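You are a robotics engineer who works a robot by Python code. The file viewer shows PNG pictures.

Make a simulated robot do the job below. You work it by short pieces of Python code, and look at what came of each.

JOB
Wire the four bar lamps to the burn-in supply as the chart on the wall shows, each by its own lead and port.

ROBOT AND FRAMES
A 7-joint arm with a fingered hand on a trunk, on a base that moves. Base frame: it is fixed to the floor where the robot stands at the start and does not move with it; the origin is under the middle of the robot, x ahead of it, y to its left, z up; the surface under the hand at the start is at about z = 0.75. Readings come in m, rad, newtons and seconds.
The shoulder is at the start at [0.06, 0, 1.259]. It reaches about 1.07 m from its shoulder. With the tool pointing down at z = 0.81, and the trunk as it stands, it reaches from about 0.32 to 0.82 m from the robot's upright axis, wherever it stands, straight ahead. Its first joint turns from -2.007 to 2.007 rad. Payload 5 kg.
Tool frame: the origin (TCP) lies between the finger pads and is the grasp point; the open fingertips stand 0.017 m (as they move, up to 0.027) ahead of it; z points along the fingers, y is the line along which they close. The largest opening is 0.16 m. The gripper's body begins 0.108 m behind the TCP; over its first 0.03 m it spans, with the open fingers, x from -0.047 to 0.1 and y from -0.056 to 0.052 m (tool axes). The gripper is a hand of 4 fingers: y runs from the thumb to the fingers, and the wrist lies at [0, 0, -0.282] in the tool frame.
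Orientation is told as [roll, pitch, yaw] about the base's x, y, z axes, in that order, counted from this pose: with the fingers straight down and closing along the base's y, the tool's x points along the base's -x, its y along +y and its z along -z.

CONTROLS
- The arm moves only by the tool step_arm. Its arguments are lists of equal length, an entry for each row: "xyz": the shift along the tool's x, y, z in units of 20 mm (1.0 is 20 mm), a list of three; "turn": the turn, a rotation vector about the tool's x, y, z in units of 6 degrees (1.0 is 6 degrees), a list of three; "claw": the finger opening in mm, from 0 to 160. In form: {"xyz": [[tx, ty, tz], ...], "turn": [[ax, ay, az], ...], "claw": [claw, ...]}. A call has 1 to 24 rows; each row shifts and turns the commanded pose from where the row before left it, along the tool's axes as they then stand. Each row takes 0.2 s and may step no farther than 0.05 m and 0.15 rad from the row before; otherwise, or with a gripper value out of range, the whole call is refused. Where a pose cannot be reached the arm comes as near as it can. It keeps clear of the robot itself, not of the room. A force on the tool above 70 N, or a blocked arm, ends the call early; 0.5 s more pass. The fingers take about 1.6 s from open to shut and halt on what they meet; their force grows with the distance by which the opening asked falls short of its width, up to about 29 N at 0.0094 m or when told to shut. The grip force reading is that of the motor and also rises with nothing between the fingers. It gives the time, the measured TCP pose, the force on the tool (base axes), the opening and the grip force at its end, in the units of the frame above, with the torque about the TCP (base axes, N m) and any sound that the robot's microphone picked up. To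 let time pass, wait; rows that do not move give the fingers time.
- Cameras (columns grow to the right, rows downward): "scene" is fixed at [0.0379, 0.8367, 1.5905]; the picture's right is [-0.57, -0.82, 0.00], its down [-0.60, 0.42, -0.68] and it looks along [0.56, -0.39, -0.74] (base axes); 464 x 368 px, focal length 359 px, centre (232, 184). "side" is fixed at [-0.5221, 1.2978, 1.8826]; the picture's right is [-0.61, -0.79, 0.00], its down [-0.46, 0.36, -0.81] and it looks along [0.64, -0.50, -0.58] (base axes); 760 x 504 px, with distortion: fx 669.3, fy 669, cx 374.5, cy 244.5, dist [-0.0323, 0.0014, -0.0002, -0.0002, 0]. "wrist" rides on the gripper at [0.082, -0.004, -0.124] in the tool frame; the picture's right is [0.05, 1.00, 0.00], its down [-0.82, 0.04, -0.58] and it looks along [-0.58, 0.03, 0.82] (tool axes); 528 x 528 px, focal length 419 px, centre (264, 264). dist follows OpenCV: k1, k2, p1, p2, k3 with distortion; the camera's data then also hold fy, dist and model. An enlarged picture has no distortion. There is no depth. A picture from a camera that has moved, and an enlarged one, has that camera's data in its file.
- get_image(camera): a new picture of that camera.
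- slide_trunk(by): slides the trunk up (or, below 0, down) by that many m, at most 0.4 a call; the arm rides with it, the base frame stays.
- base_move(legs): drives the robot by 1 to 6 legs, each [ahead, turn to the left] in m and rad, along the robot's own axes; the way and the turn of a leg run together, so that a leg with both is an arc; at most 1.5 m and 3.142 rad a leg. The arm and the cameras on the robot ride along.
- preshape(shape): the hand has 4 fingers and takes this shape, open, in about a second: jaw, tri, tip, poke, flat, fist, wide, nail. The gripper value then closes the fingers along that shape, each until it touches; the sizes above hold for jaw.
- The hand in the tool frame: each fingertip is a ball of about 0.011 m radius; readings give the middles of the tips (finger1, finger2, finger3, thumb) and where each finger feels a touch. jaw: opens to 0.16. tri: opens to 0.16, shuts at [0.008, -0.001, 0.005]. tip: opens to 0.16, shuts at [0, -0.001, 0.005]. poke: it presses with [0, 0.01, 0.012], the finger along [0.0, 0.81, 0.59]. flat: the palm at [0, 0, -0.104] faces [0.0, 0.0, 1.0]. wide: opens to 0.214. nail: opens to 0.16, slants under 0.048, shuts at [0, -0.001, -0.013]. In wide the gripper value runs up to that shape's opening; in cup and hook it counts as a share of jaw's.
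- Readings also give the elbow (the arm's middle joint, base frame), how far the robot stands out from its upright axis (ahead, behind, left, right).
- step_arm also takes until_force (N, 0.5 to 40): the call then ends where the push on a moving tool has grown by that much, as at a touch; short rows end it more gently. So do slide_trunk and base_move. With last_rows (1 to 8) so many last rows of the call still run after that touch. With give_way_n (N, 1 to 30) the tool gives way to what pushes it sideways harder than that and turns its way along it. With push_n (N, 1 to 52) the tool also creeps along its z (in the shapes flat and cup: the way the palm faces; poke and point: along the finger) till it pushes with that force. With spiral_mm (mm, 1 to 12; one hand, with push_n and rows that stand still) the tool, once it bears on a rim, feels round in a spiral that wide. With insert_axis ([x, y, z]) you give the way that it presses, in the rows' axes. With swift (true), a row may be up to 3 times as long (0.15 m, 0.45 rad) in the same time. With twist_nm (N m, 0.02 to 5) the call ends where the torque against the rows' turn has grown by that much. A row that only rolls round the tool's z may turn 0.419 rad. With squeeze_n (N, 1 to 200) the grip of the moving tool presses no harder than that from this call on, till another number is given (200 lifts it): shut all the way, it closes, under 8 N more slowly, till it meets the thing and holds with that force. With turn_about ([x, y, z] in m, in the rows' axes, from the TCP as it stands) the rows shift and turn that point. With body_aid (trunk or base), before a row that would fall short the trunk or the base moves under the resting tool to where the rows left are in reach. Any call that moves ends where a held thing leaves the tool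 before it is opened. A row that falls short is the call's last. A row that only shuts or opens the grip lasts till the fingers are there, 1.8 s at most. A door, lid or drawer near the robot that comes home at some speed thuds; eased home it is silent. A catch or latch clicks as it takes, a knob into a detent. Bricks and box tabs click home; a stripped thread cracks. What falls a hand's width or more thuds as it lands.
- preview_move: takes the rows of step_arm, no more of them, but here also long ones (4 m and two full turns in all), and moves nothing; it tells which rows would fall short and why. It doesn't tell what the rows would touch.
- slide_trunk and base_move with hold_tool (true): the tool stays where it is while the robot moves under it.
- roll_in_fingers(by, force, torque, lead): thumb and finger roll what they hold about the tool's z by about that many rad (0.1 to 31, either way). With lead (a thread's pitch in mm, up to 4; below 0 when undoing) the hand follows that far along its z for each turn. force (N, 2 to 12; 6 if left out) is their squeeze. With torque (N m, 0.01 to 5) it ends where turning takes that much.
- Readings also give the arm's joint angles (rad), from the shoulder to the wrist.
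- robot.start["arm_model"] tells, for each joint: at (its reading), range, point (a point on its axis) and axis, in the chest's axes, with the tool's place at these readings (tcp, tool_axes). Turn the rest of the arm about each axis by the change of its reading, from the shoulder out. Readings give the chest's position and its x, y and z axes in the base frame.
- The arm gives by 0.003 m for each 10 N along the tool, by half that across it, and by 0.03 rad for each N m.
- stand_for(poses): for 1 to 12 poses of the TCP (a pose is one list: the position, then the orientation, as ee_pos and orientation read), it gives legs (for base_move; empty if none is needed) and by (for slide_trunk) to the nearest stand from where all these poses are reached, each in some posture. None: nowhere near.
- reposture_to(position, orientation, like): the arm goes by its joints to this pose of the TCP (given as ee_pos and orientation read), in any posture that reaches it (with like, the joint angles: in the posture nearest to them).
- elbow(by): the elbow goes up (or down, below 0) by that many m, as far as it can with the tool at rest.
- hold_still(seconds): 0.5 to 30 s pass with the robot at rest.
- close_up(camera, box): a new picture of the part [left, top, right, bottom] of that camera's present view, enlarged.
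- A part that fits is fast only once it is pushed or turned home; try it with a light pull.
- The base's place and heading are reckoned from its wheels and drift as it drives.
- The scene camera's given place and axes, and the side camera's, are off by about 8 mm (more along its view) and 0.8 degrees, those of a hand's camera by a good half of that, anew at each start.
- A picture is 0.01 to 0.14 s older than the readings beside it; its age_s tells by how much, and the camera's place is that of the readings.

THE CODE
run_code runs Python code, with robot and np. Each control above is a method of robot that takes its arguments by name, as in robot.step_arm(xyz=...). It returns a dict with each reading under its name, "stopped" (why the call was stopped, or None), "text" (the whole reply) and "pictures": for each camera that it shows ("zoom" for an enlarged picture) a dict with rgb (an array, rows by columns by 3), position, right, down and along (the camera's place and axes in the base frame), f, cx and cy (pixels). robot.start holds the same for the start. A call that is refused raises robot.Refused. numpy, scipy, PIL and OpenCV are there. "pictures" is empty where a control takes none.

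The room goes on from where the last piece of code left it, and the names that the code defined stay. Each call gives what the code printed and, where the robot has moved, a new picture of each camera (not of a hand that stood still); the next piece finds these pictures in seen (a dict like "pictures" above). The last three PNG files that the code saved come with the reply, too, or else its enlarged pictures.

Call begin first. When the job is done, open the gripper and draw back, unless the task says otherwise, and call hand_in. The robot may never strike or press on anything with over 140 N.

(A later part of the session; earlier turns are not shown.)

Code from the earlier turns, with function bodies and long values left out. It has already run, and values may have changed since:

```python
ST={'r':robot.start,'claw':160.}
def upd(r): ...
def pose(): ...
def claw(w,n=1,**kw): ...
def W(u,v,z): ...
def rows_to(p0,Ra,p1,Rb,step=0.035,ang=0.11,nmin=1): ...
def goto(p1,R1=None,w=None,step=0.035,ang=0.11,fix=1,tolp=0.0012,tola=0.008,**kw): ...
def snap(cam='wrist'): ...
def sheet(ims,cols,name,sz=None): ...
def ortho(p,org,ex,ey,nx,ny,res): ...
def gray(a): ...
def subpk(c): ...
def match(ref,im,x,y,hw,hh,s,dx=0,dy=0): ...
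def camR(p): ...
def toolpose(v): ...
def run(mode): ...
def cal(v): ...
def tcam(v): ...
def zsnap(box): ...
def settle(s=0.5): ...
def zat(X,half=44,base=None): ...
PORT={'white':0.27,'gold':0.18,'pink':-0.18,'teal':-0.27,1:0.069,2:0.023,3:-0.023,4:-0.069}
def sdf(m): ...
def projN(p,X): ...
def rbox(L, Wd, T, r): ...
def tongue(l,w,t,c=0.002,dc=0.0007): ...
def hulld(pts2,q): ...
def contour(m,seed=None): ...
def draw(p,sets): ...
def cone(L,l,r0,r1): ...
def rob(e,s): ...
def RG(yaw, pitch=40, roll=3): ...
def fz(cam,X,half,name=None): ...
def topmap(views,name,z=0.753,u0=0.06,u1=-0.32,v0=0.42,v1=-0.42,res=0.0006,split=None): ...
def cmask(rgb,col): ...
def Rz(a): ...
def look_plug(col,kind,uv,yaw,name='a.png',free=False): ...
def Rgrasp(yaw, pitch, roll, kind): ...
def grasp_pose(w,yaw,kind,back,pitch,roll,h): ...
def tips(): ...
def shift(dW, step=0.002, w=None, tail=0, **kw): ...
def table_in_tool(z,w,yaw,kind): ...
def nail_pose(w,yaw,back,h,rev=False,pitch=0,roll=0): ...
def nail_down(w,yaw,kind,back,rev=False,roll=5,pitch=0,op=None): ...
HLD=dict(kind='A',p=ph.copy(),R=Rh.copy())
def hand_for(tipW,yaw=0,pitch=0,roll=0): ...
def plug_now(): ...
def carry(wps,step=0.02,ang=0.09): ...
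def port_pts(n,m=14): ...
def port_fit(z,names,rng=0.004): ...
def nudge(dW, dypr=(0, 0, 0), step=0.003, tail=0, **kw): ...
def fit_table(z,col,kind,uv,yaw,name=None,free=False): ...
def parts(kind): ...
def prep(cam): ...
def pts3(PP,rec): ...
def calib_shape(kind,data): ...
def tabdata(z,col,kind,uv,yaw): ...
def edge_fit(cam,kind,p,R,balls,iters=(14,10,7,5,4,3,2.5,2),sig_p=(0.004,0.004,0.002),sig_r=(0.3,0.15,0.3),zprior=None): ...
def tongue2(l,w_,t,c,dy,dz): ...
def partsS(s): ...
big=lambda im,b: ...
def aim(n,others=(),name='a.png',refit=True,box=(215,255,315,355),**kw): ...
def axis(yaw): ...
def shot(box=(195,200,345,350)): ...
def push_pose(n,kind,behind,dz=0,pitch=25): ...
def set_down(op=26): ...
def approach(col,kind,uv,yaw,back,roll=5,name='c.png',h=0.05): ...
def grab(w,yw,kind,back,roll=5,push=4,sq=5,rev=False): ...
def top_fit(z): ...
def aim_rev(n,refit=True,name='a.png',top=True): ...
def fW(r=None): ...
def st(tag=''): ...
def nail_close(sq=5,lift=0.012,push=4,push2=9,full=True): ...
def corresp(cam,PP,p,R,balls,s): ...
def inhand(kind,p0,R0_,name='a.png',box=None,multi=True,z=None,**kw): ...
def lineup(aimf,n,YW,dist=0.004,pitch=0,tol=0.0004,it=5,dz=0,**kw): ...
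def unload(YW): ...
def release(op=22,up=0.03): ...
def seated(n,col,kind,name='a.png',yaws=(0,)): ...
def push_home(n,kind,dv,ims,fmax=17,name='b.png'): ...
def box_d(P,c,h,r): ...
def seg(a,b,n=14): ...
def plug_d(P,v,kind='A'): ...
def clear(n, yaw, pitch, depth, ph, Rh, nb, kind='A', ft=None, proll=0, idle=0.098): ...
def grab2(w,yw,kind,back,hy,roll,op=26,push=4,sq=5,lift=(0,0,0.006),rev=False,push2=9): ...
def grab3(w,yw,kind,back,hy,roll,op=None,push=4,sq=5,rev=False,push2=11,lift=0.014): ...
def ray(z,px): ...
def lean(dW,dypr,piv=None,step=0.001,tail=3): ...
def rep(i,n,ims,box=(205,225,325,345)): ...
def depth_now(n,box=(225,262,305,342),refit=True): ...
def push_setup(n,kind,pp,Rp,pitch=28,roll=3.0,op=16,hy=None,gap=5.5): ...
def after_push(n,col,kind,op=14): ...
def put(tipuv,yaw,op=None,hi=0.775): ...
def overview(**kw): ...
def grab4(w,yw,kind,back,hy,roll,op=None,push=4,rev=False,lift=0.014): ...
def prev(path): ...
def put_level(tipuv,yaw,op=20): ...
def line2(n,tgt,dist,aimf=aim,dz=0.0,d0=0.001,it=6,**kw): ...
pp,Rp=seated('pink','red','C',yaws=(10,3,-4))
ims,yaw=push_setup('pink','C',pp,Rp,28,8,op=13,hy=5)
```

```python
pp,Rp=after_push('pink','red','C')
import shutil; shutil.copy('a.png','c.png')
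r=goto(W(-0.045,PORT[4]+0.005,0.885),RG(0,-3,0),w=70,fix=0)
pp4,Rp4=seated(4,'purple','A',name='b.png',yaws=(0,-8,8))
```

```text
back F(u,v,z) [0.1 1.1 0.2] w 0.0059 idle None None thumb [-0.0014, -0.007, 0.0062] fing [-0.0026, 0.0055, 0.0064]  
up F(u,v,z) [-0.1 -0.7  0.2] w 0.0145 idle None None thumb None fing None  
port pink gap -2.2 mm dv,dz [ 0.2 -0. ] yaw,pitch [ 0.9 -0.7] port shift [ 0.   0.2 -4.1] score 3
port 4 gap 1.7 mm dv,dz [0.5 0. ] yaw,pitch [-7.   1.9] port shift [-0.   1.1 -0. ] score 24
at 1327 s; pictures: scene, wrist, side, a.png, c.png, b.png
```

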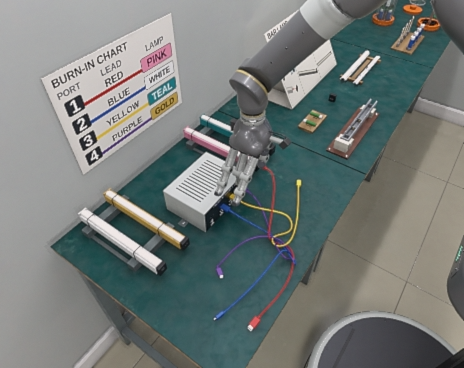

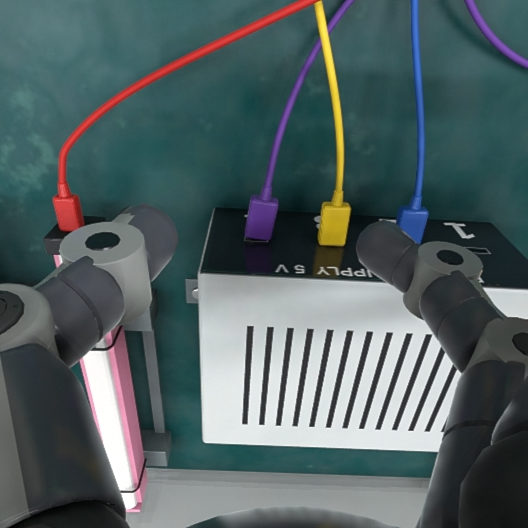

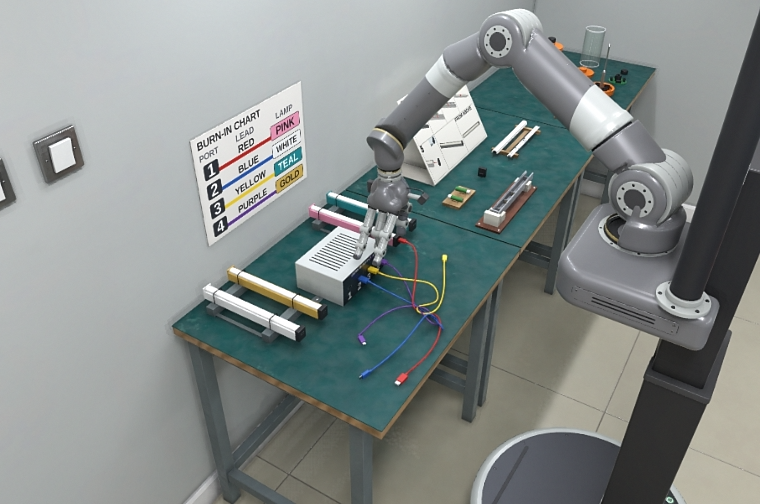

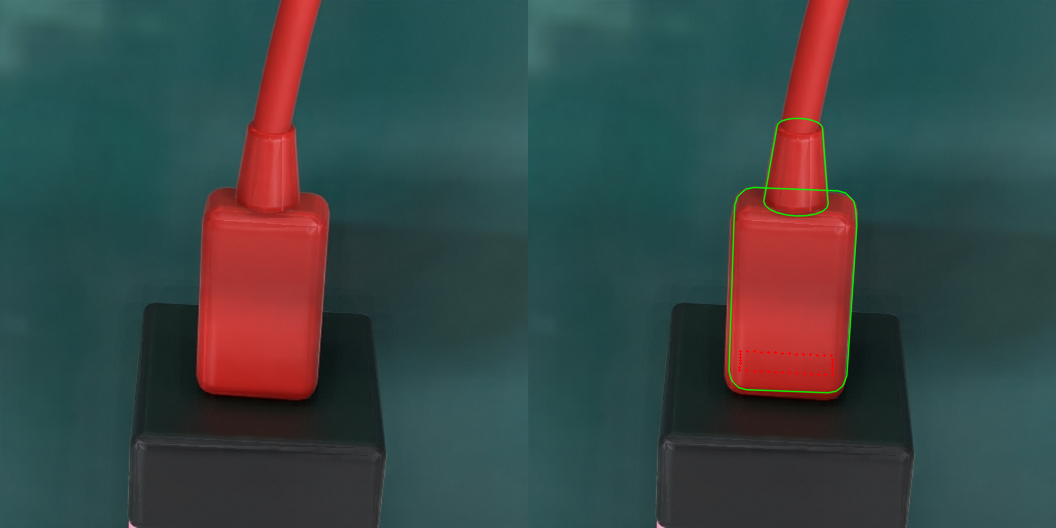

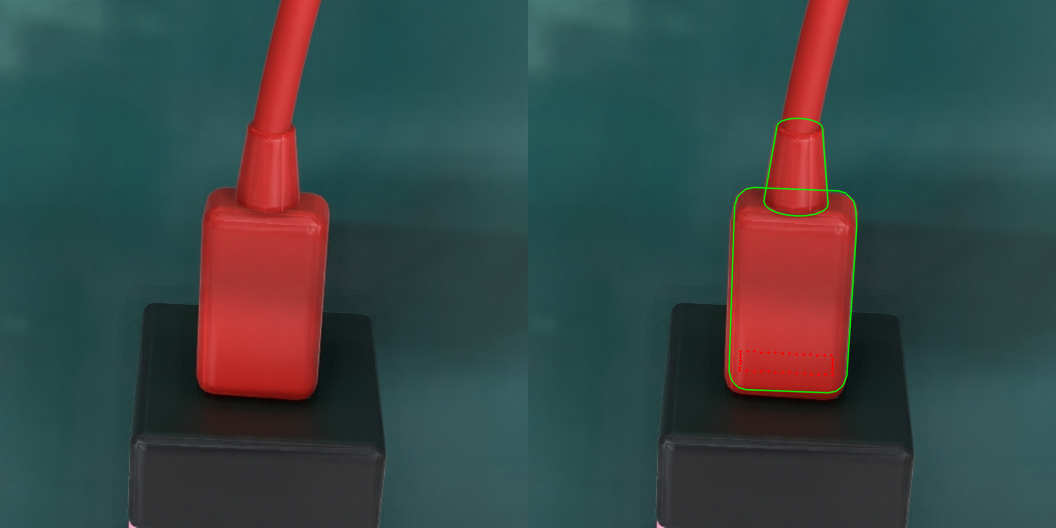

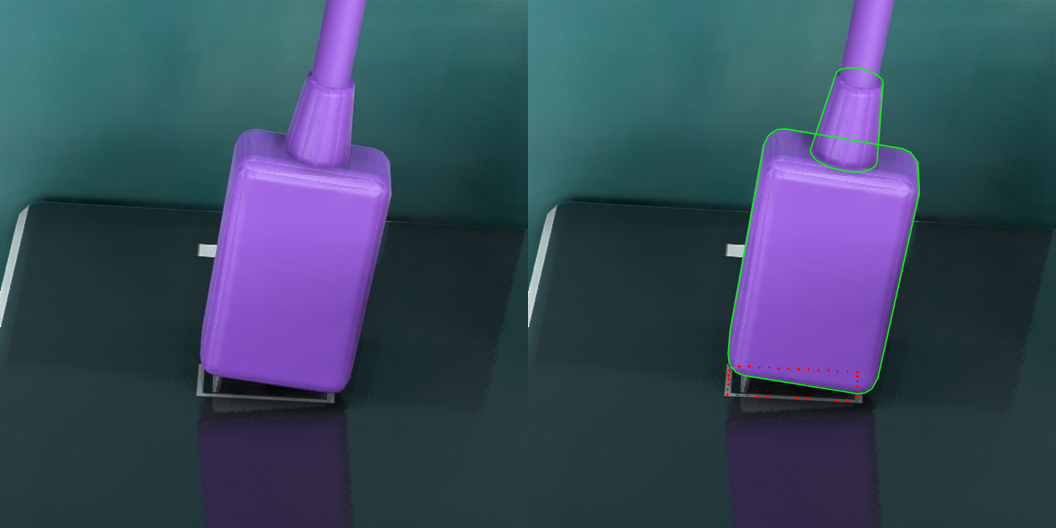

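```python
r=goto(W(-0.07,PORT[4],0.885),RG(-1,15,3),fix=0)
ims,yaw=push_setup(4,'A',pp4,Rp4,28,5,op=15,hy=0)
r=shift(0.004*axis(yaw),0.0007,until_force=3.5) if fW()[0]>-2 else None; st('touch2')
sheet(ims,2,'a.png')
```

```text
above F(u,v,z) [ 0.1  0.7 -0.5] w 0.0143 idle None None thumb None fing None  
down F(u,v,z) [ 0.4  0.3 -0.3] w 0.0143 idle None None thumb None fing None  
[[-0.0783  0.0618  0.813 ]
 [-0.0417 -0.0454  0.7985]
 [-0.0255  0.0587  0.8414]
 [-0.0428 -0.0822  0.7979]]
closed F(u,v,z) [ 0.1 -0.1 -0.2] w 0.0057 idle None None thumb None fing None  
touch F(u,v,z) [-2.1  0.  -0.6] w 0.0021 idle None None thumb [-0.0062, -0.0071, 0.0086] fing [-0.002, 0.0018, 0.0082] stop 
touch2 F(u,v,z) [-2.1  0.  -0.6] w 0.0021 idle None None thumb [-0.0062, -0.0071, 0.0086] fing [-0.002, 0.0018, 0.0082] stop
at 1338 s; pictures: scene, wrist, side, a.png
```

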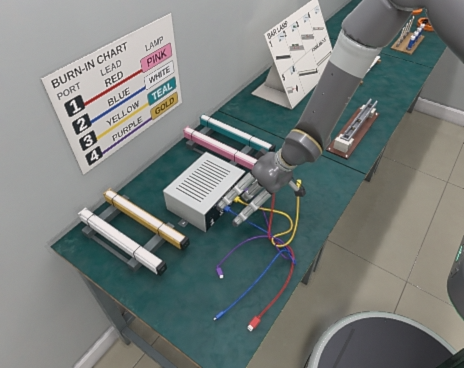

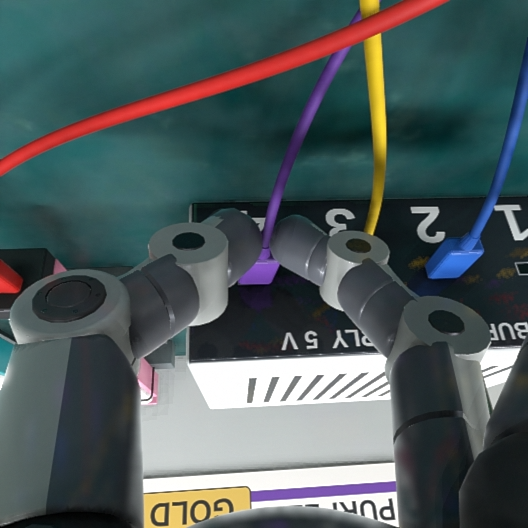

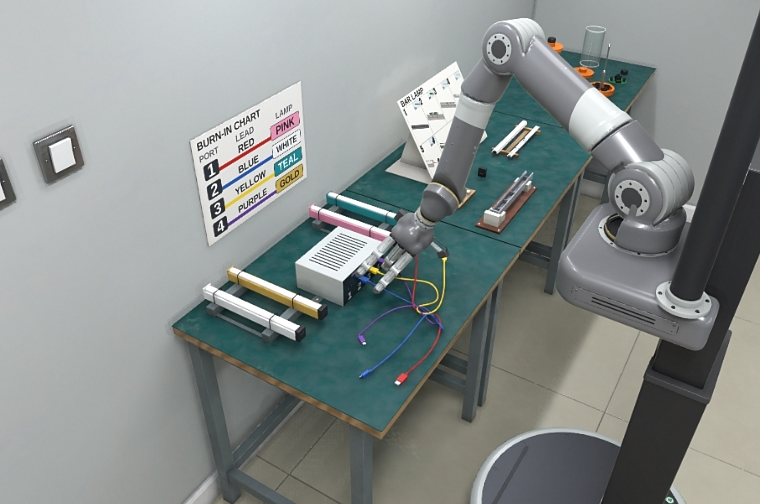

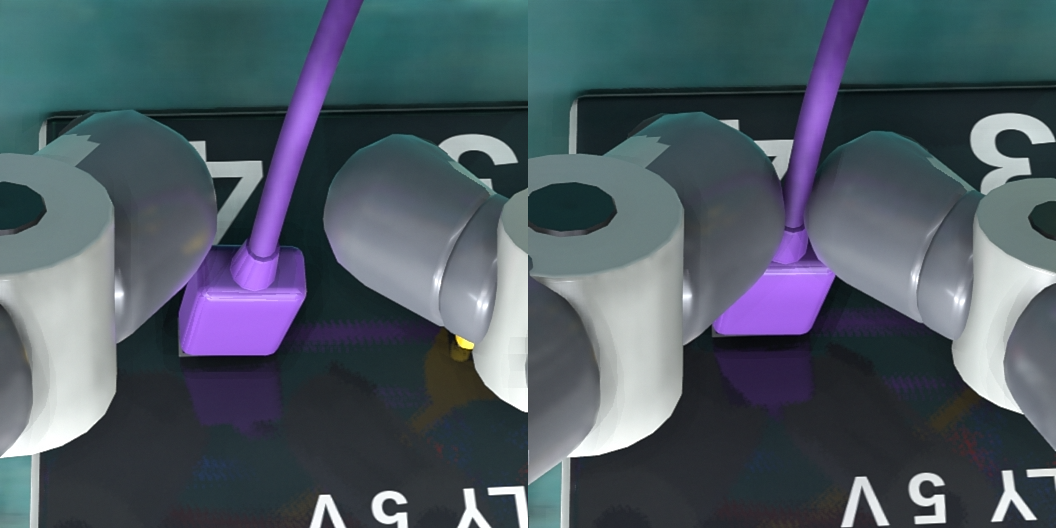

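```python
push_home(4,'A',0.037*np.sin(np.radians(yaw))*0.9,ims,fmax=15)
pp4,Rp4=after_push(4,'purple','A')
```

```text
0 F(u,v,z) [-3.3  0.1 -0.2] w 0.0021 idle None None thumb [-0.0047, -0.0061, 0.0077] fing [-0.0029, 0.0015, 0.0077]  
1 F(u,v,z) [-6.1  0.2  0.1] w 0.0021 idle None None thumb [-0.0056, -0.0077, 0.0078] fing [-0.0063, 0.0065, 0.0097]  
2 F(u,v,z) [-7.6 -0.2 -0. ] w 0.0021 idle None None thumb [-0.0071, -0.0081, 0.0076] fing [-0.0057, 0.0059, 0.0091]  
3 F(u,v,z) [-8.1  0.   0. ] w 0.0023 idle None None thumb [-0.0072, -0.0076, 0.0075] fing [-0.006, 0.0075, 0.0099]  
4 F(u,v,z) [-9.  -0.5 -0. ] w 0.0023 idle None None thumb [-0.0071, -0.0077, 0.0082] fing [-0.0059, 0.0072, 0.0097]  
5 F(u,v,z) [-10.3  -0.1  -0.3] w 0.0028 idle None None thumb [-0.0072, -0.0086, 0.0078] fing [-0.0063, 0.007, 0.0097]  
6 F(u,v,z) [-12.5   0.1   0.3] w 0.0029 idle None None thumb [-0.007, -0.0083, 0.0073] fing [-0.0062, 0.0075, 0.009]  
7 F(u,v,z) [-16.8   0.3   1. ] w 0.0031 idle None None thumb [-0.0075, -0.0078, 0.0074] fing [-0.0058, 0.0064, 0.0087]  
snapped False
back F(u,v,z) [-4.8 -0.8  0.4] w 0.0027 idle None None thumb [-0.0073, -0.0085, 0.0086] fing [-0.0063, 0.0066, 0.0105]  
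up F(u,v,z) [ 0.7 -1.   0. ] w 0.0128 idle None None thumb None fing None  
port 4 gap -1.5 mm dv,dz [-0.1 -0. ] yaw,pitch [0.  0.8] port shift [-0.   0.8 -3.8] score 4
at 1355 s; pictures: scene, wrist, side, b.png, a.png
```

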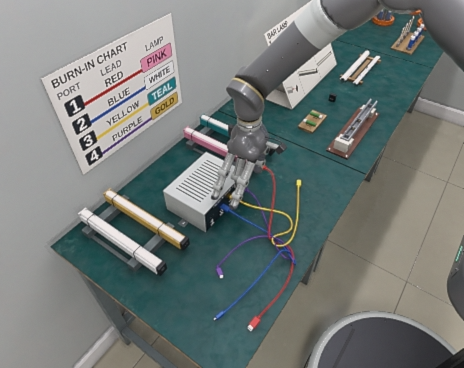

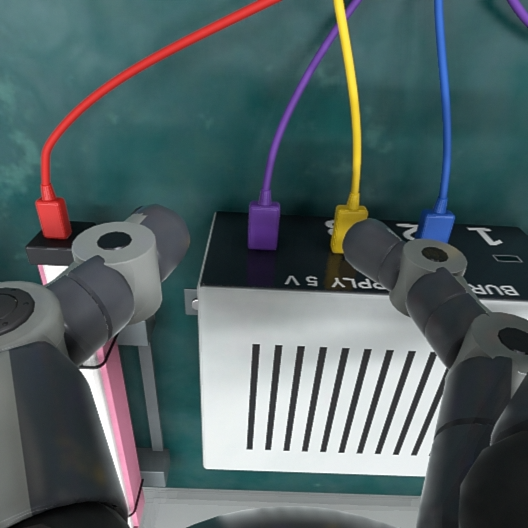

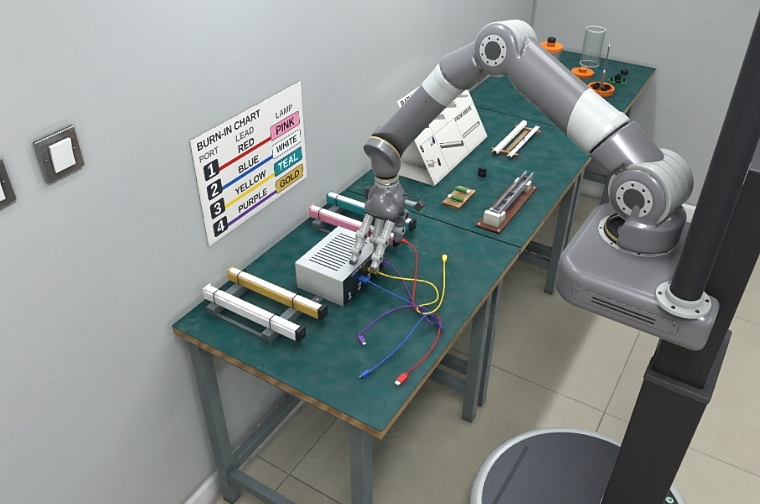

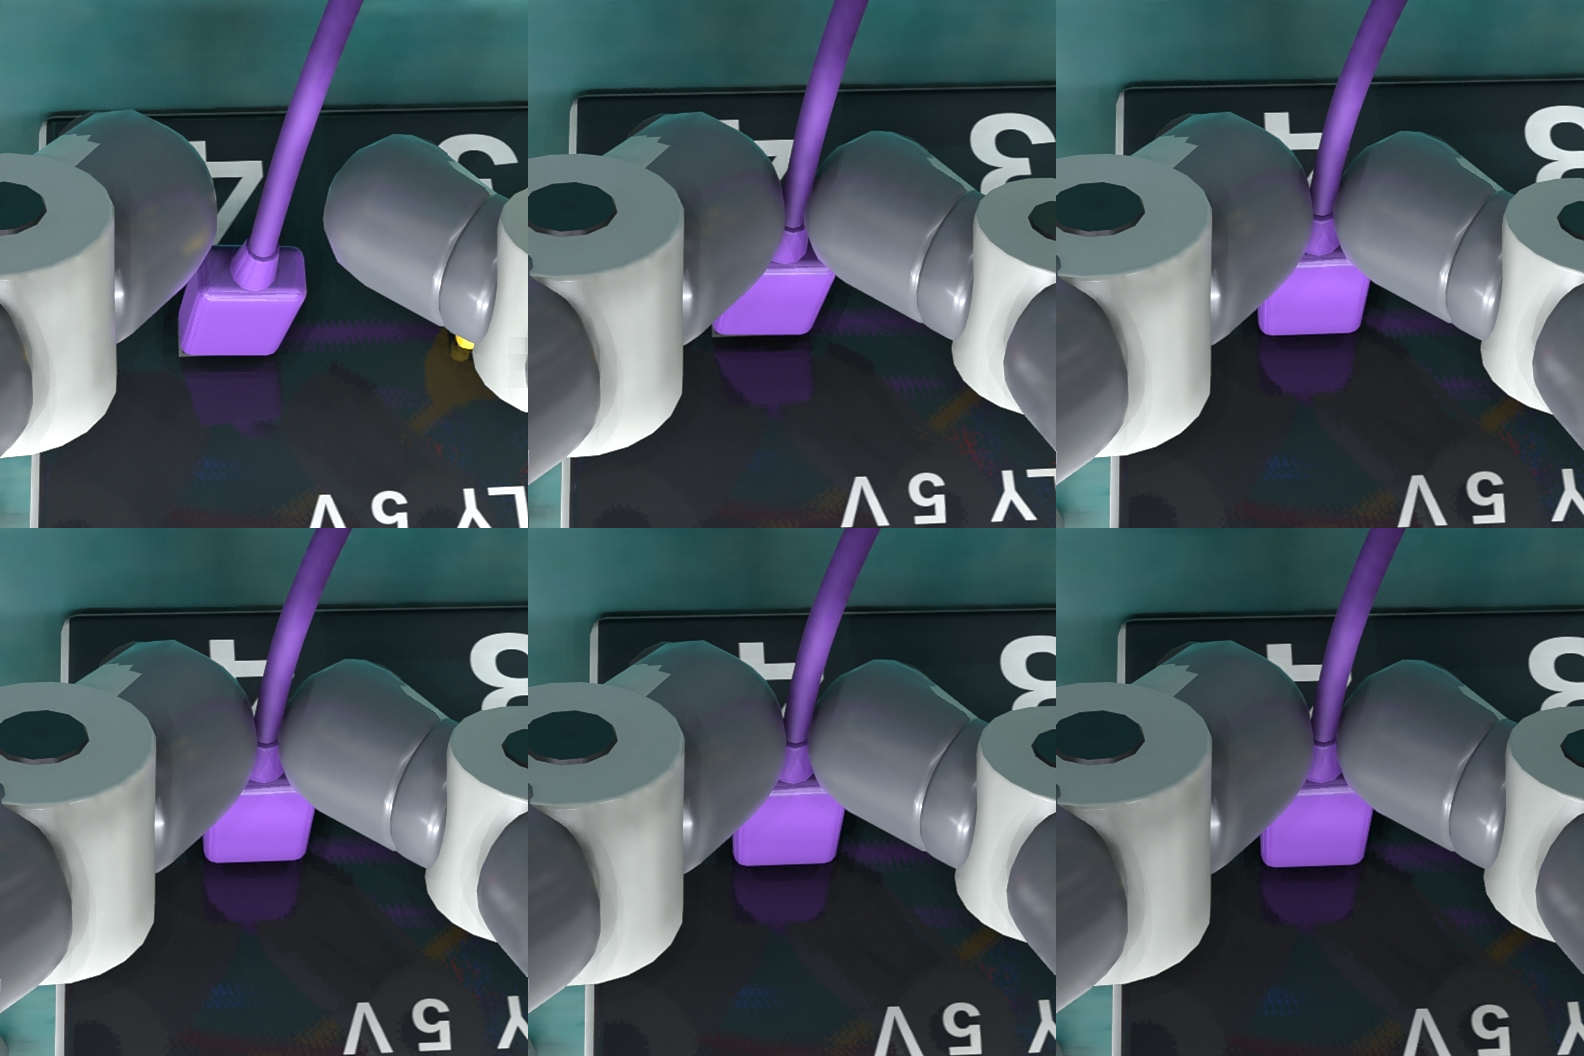

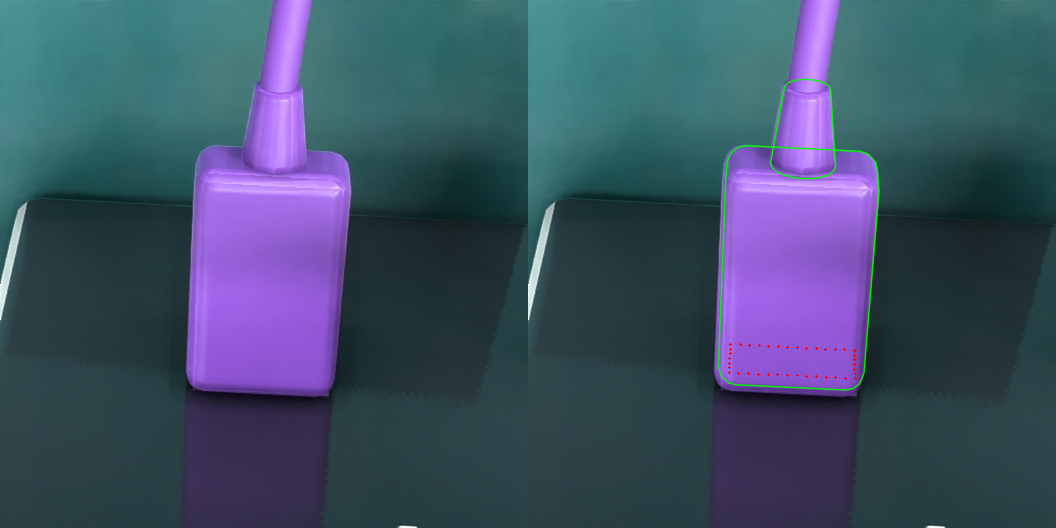

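```python
r=goto(W(-0.08,-0.07,0.92),RG(0,0,0),fix=0)
upd(robot.preshape(shape='nail'))
overview()
```

```text
at 1362 s; pictures: scene, wrist, side, map.png
```

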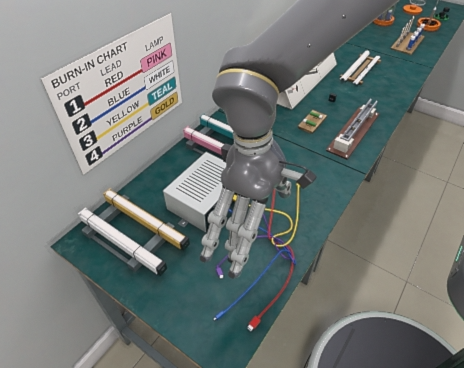

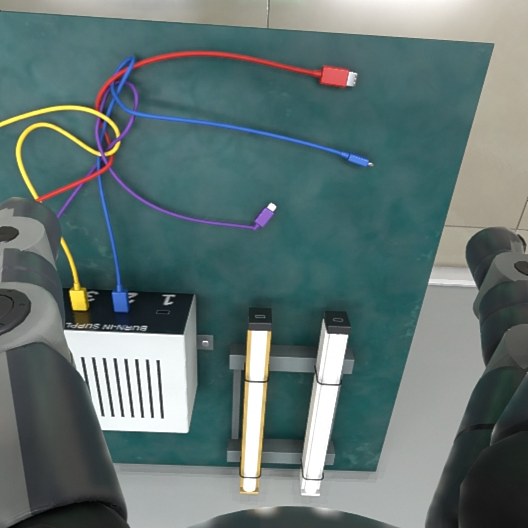

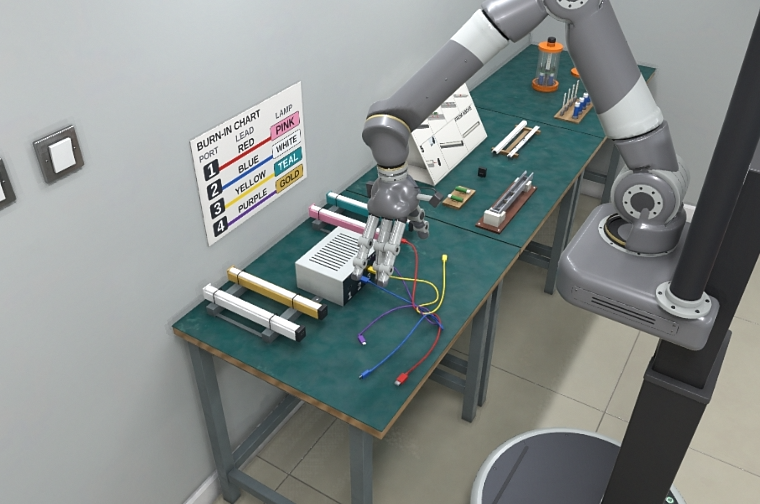

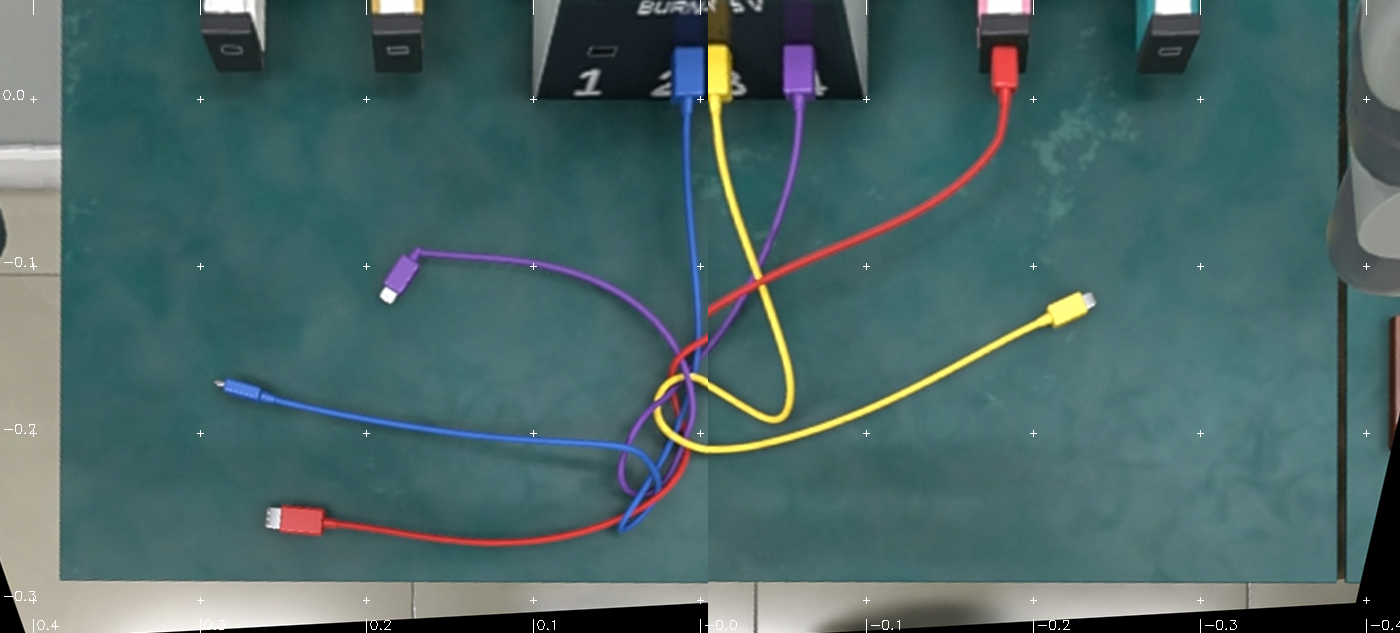

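```python
def turn_to(p,yaws,z=None):
    p0=pose()[0]; n=len(yaws)
    for i,y in enumerate(yaws):
        r=goto(p0+(np.array(p)-p0)*(i+1)/n,RG(y,0,0),fix=0); 
        if r['stopped']: break
    print(np.array(r['joint angles'])); return r
r=goto(W(-0.14,-0.2,0.93),RG(0,0,0),w=40,fix=0)
r=turn_to(W(-0.135,-0.22,0.90),(-70,-140,-210,-255))
p,R=nail_pose((-0.12,-0.236),-75,0.017,0.075,True,0,5); r=goto(p,R,w=25,fix=0); st('over')
w,yw,_=look_plug('yellow','C',(-0.121,-0.232),-65,'c.png'); print(w,yw); print(tips())
```

```text
[-0.22   1.002 -0.798  1.803  0.75   0.935  1.497]
over F(u,v,z) [-0.2  0.2 -0.6] w 0.0244 idle None None thumb None fing None  
yellow C front at [-0.1224 -0.2293  0.754 ] yaw -65.9 tilt [ 0. -0.] inliers 182 / 236
[-0.1224 -0.2293  0.754 ] -65.91767681709817
[[-0.2382 -0.2831  0.85  ]
 [-0.1474 -0.2271  0.8388]
 [-0.2533 -0.2247  0.8503]
 [-0.1007 -0.2149  0.8375]]
at 1377 s; pictures: scene, wrist, side, c.png
```

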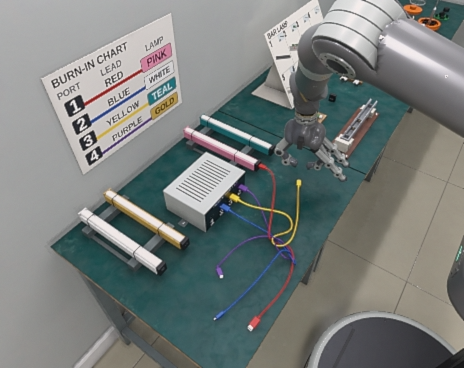

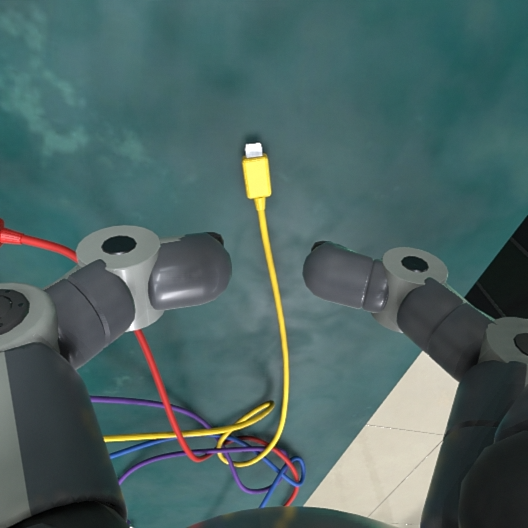

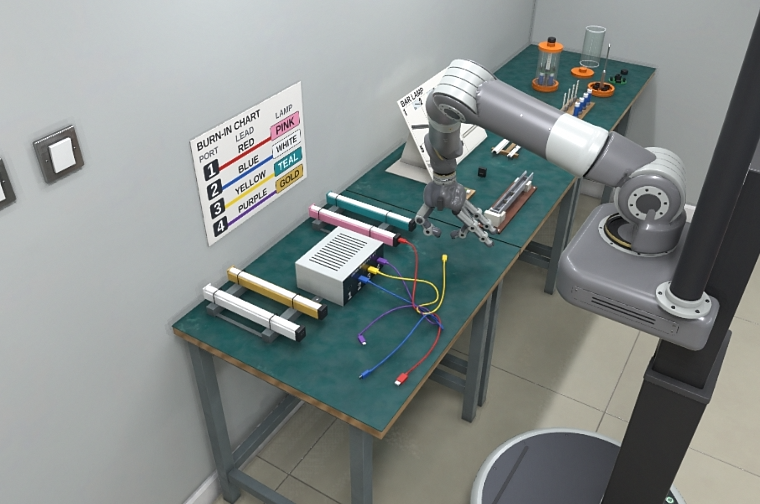

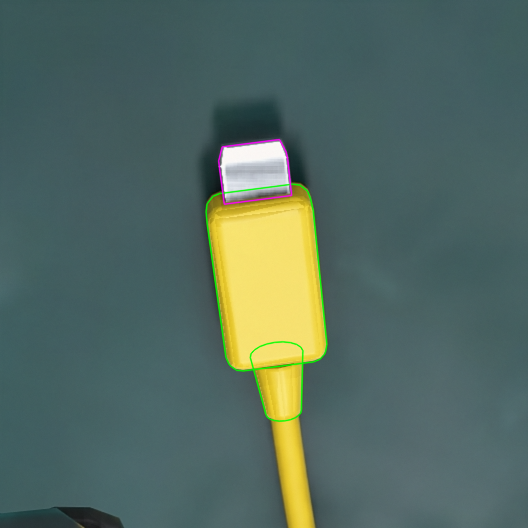

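```python
grab4(w,yw,'C',0.013,-74,5,rev=True)
```

```text
hover F(u,v,z) [ 0.6 -1.  -0.8] w 0.0198 idle None None thumb None fing None  
t 1383.8 stop None p [0.5488, 0.2194, 0.7512] o [0.087, 0.001, 2.207] F [0.0, 0.2, 0.6] T [0.03, 0.01, 0.0] w 0.0204 gf 0.1
    mean force : [0.07, 0.19, 0.52]
    touch : [None, None, None, [-0.0004, -0.0235, -0.0014]]
in hand: front [12.3 -2.8 -3.2] tip [18.7 -3.7 -3.2] y,p(down+),r(left up+) [8.1 0.2 4.8] cost 0.14
pinch spot in tool [-0.5555 -1.0081 -3.2435]
closed 0.7490 F(u,v,z) [ 1.1 -0.6  2.5] w 0.0073 idle None None thumb [0.0029, -0.0112, -0.0056] fing [-0.0011, 0.0055, -0.0077]  
12 N 0.7488 gf 5 F(u,v,z) [ 0.3 -0.2  3.6] w 0.0072 idle None None thumb [0.0024, -0.0113, -0.0056] fing [-0.0006, 0.0054, -0.0084]  
full 0.7488 gf 5 F(u,v,z) [0.1 0.  4.6] w 0.0072 idle None None thumb [0.0031, -0.0127, -0.0053] fing [-0.0014, 0.0049, -0.0079]  
lifted gf 30 F(u,v,z) [-0.3 -0.2 -0.2] w 0.0006 idle None None thumb [0.0008, -0.0084, -0.0015] fing [0.0, 0.0045, -0.001]  
in hand: front [12.8 -2.  -0.8] tip [19.2 -2.  -0.7] y,p(down+),r(left up+) [-0.   0.1  3.4] cost 0.18
[[ 0.0301  0.0964  0.0038]
 [ 0.0004  0.0124 -0.0096]
 [-0.0292  0.0961  0.0041]
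 [-0.0001 -0.017  -0.0126]]
at 1393 s; pictures: scene, wrist, side, a.png
```

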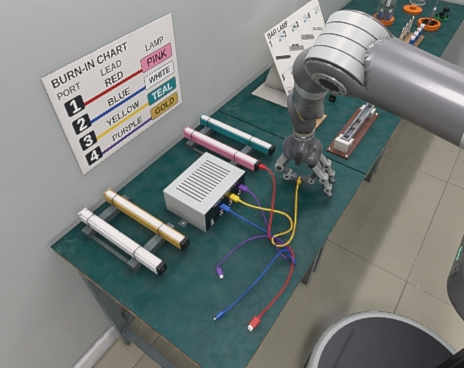

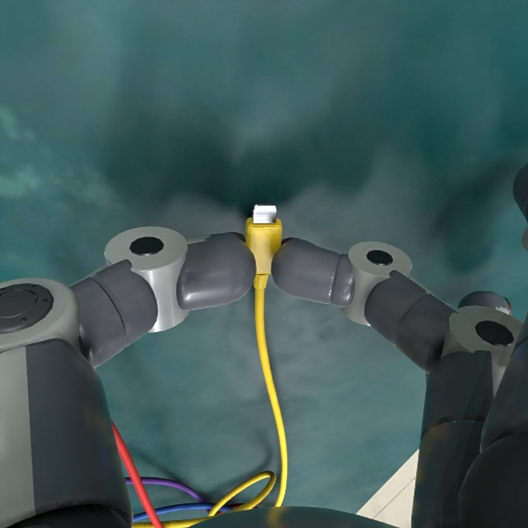

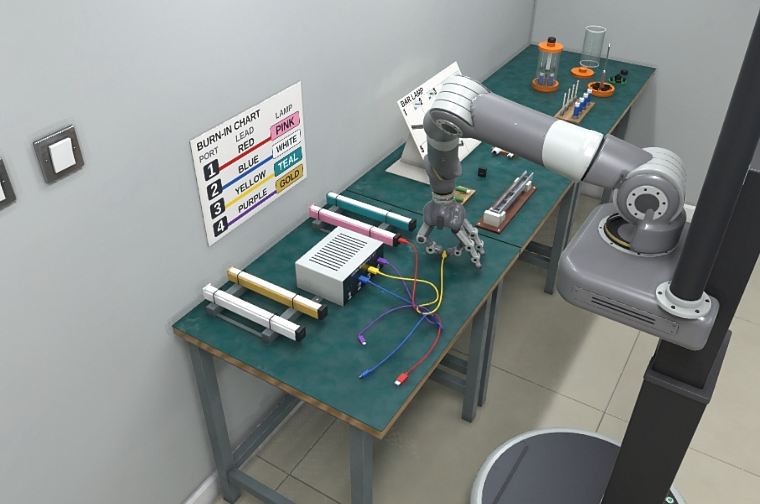

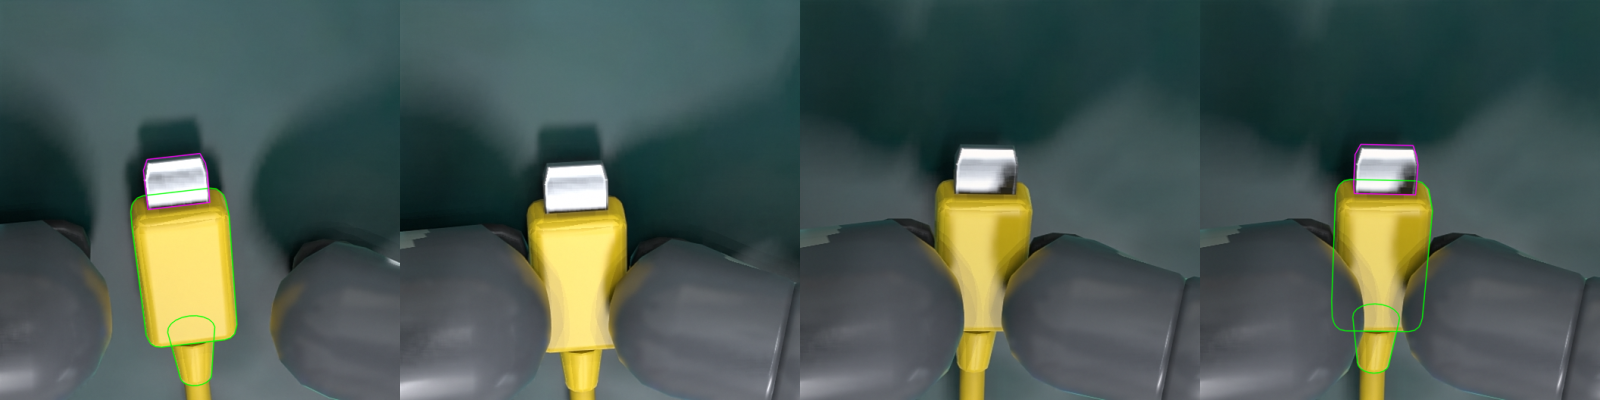

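```python
print(plug_now())
ok=carry([((-0.18,-0.245,0.768),-84),((-0.232,-0.25,0.768),-95)],step=0.015)
print(ok, ST['r']['grip_width'])
for zz in (0.76,):
    r=goto(*hand_for((-0.232,-0.25,zz),-95),fix=0,step=0.004); assert not r['stopped']
r=shift([0,0,-0.008],0.00075,until_force=2.5); st('set'); print(plug_now()); assert plug_now()[0][2]<0.758
im=shot(HLD['box']); sheet([im],1,'a.png')
```

```text
(array([-0.1211, -0.2364,  0.7668]), array([-74.0103,   0.0891,  -1.49  ]))
(array([-0.1801, -0.2443,  0.7701]), array([-83.8613,  -0.0246,   0.0571])) F [0.6, -0.4, 0.7] w 0.0006 29.3 [-0.127  1.227 -0.667  1.784  0.986  0.766  1.541]
(array([-0.2317, -0.2509,  0.7669]), array([-94.9766,   0.0327,   0.0571])) F [-0.2, 0.0, -0.7] w 0.0006 28.4 [-0.098  1.201 -0.656  1.908  1.115  0.719  1.559]
True 0.0006
set F(u,v,z) [ 0.  -0.2  0.9] w 0.0006 idle None None thumb [0.0002, -0.008, -0.0011] fing [-0.0004, 0.0057, -0.0008] stop 
(array([-0.2325, -0.2493,  0.7553]), array([-94.8625,  -0.0247,  -0.1148]))
at 1399 s; pictures: scene, wrist, side, a.png
```

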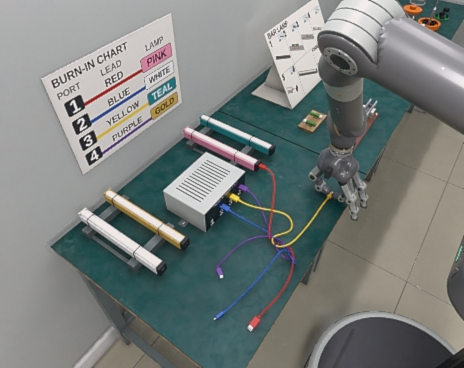

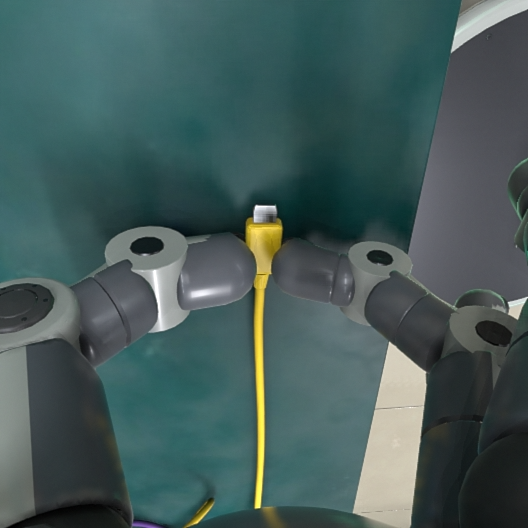

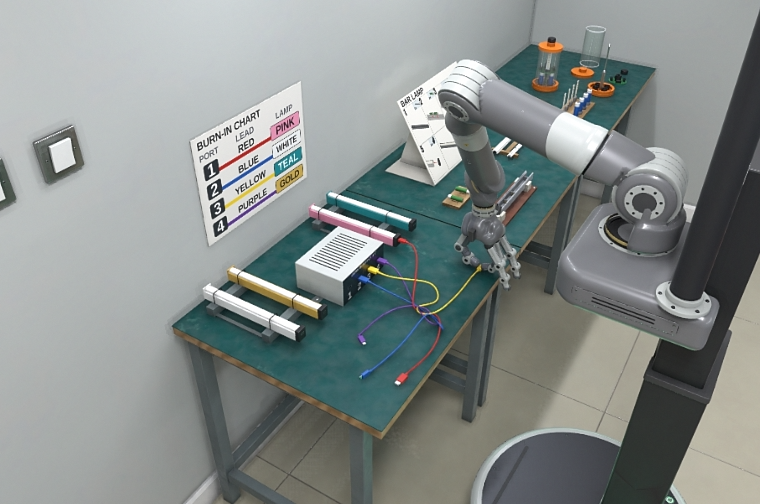

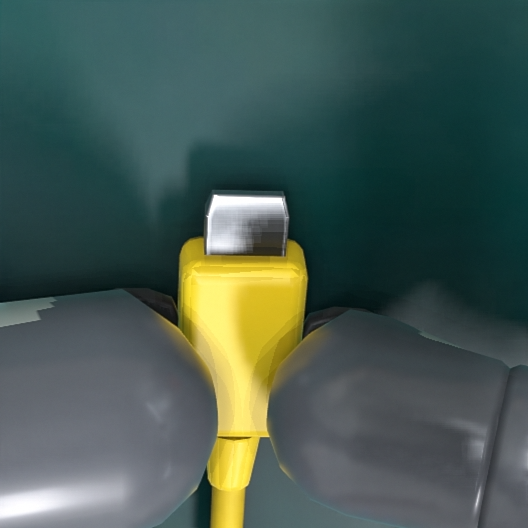

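```python
r=shift([0,0,-0.0012],0.0006,tail=1); st('set2')
settle(1); r=claw(21,4); r=shift([0,0,0.04],0.006)
w,yw,_=look_plug('yellow','C',(-0.232,-0.243),-95,'c.png'); print(w,yw)
assert abs(yw+95)<15
grab4(w,yw,'C',0.016,yw,0.3,rev=True)
```

```text
set2 F(u,v,z) [-0.7  1.5  6.3] w 0.0007 idle None None thumb [-0.0004, -0.0077, -0.0015] fing [0.0004, 0.0042, -0.0009]  
yellow C front at [-0.2327 -0.2419  0.754 ] yaw -94.8 tilt [0.0001 0.0001] inliers 177 / 232
[-0.2327 -0.2419  0.754 ] -94.8329572964572
hover F(u,v,z) [-0.1  0.  -0.4] w 0.0215 idle None None thumb None fing None  
t 1412.6 stop None p [0.4545, 0.1738, 0.7483] o [0.003, 0.008, 1.847] F [0.2, 0.4, 2.3] T [0.04, -0.04, 0.03] w 0.0207 gf 0.0
    mean force : [-0.14, 0.08, 1.06]
    touch : [None, None, None, [-0.0005, -0.0233, -0.0013]]
in hand: front [10.8 -2.7 -0.9] tip [17.2 -2.7 -1.3] y,p(down+),r(left up+) [-0.  -3.  -0.2] cost 0.34
pinch spot in tool [-5.1402 -2.6764 -0.0987]
closed 0.7497 F(u,v,z) [-0.1  0.2  3.7] w 0.0096 idle None None thumb [0.0001, -0.0115, -0.0074] fing [-0.0005, 0.0065, -0.008]  
12 N 0.7494 gf 12 F(u,v,z) [-0.8  0.   2.6] w 0.0075 idle None None thumb [0.0002, -0.0073, -0.0102] fing [0.0005, 0.0046, -0.0091]  
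full 0.7498 gf 29 F(u,v,z) [-0.7  0.2  2.7] w 0.0058 idle None None thumb [0.0023, -0.008, -0.0071] fing [0.001, 0.0044, -0.0048]  
lifted gf 29 F(u,v,z) [-0.2 -0.3  0. ] w 0.0049 idle None None thumb [0.0006, -0.0072, -0.0068] fing [0.0014, 0.0057, -0.0054]  
in hand: front [15.5 -1.2 -1.1] tip [21.9 -1.1 -0.5] y,p(down+),r(left up+) [-0.8  5.4 12.6] cost 0.39
[[ 0.0302  0.0948  0.0052]
 [-0.0002  0.013  -0.0119]
 [-0.03    0.0956  0.0043]
 [ 0.0004 -0.0162 -0.0136]]
at 1424 s; pictures: scene, wrist, side, c.png, a.png
```

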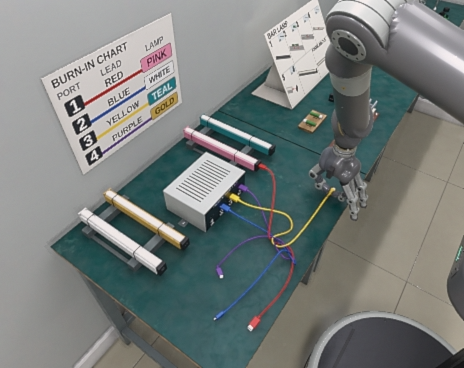

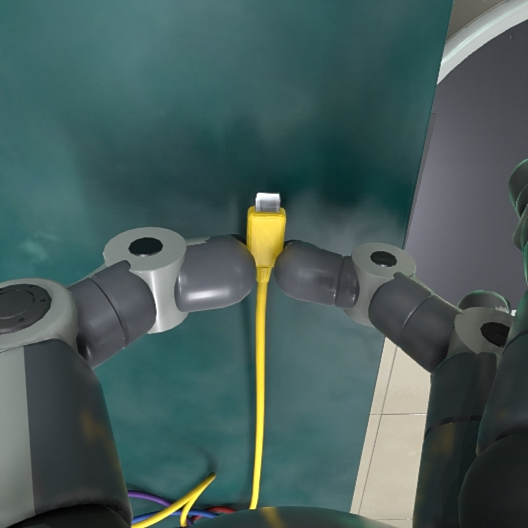

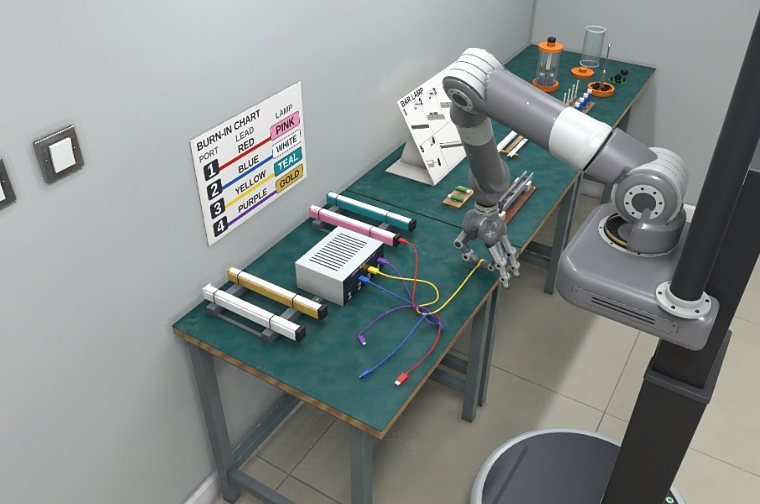

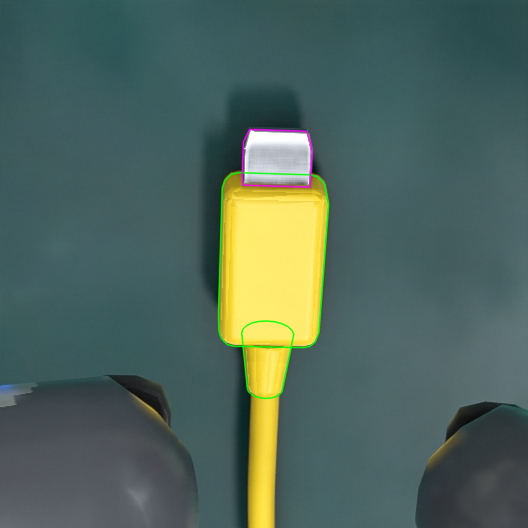

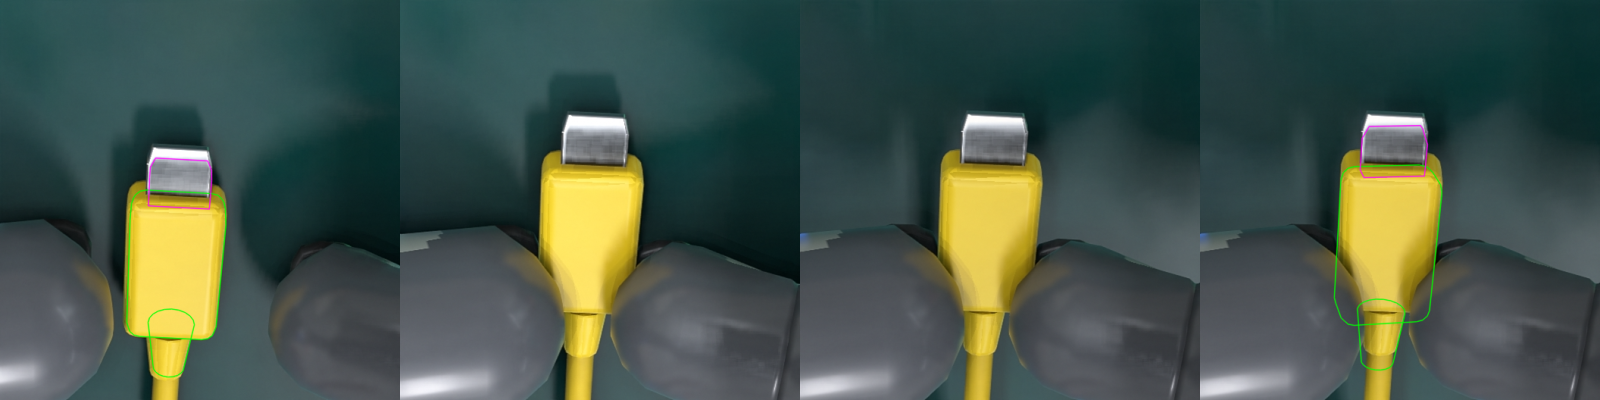

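```python
HLD['p'],HLD['R']=inhand('C',[0.0215,-0.0015,-0.005],HLD['RP'],name='a.png',box=HLD['box'],multi=True); st('now')
```

```text
in hand: front [20.  -1.4 -5.8] tip [26.4 -1.5 -5.8] y,p(down+),r(left up+) [0.2 0.4 0.4] cost 0.14
now F(u,v,z) [-0.2 -0.3  0. ] w 0.0049 idle None None thumb [0.0006, -0.0072, -0.0068] fing [0.0014, 0.0057, -0.0054]
at 1424 s; pictures: a.png
```

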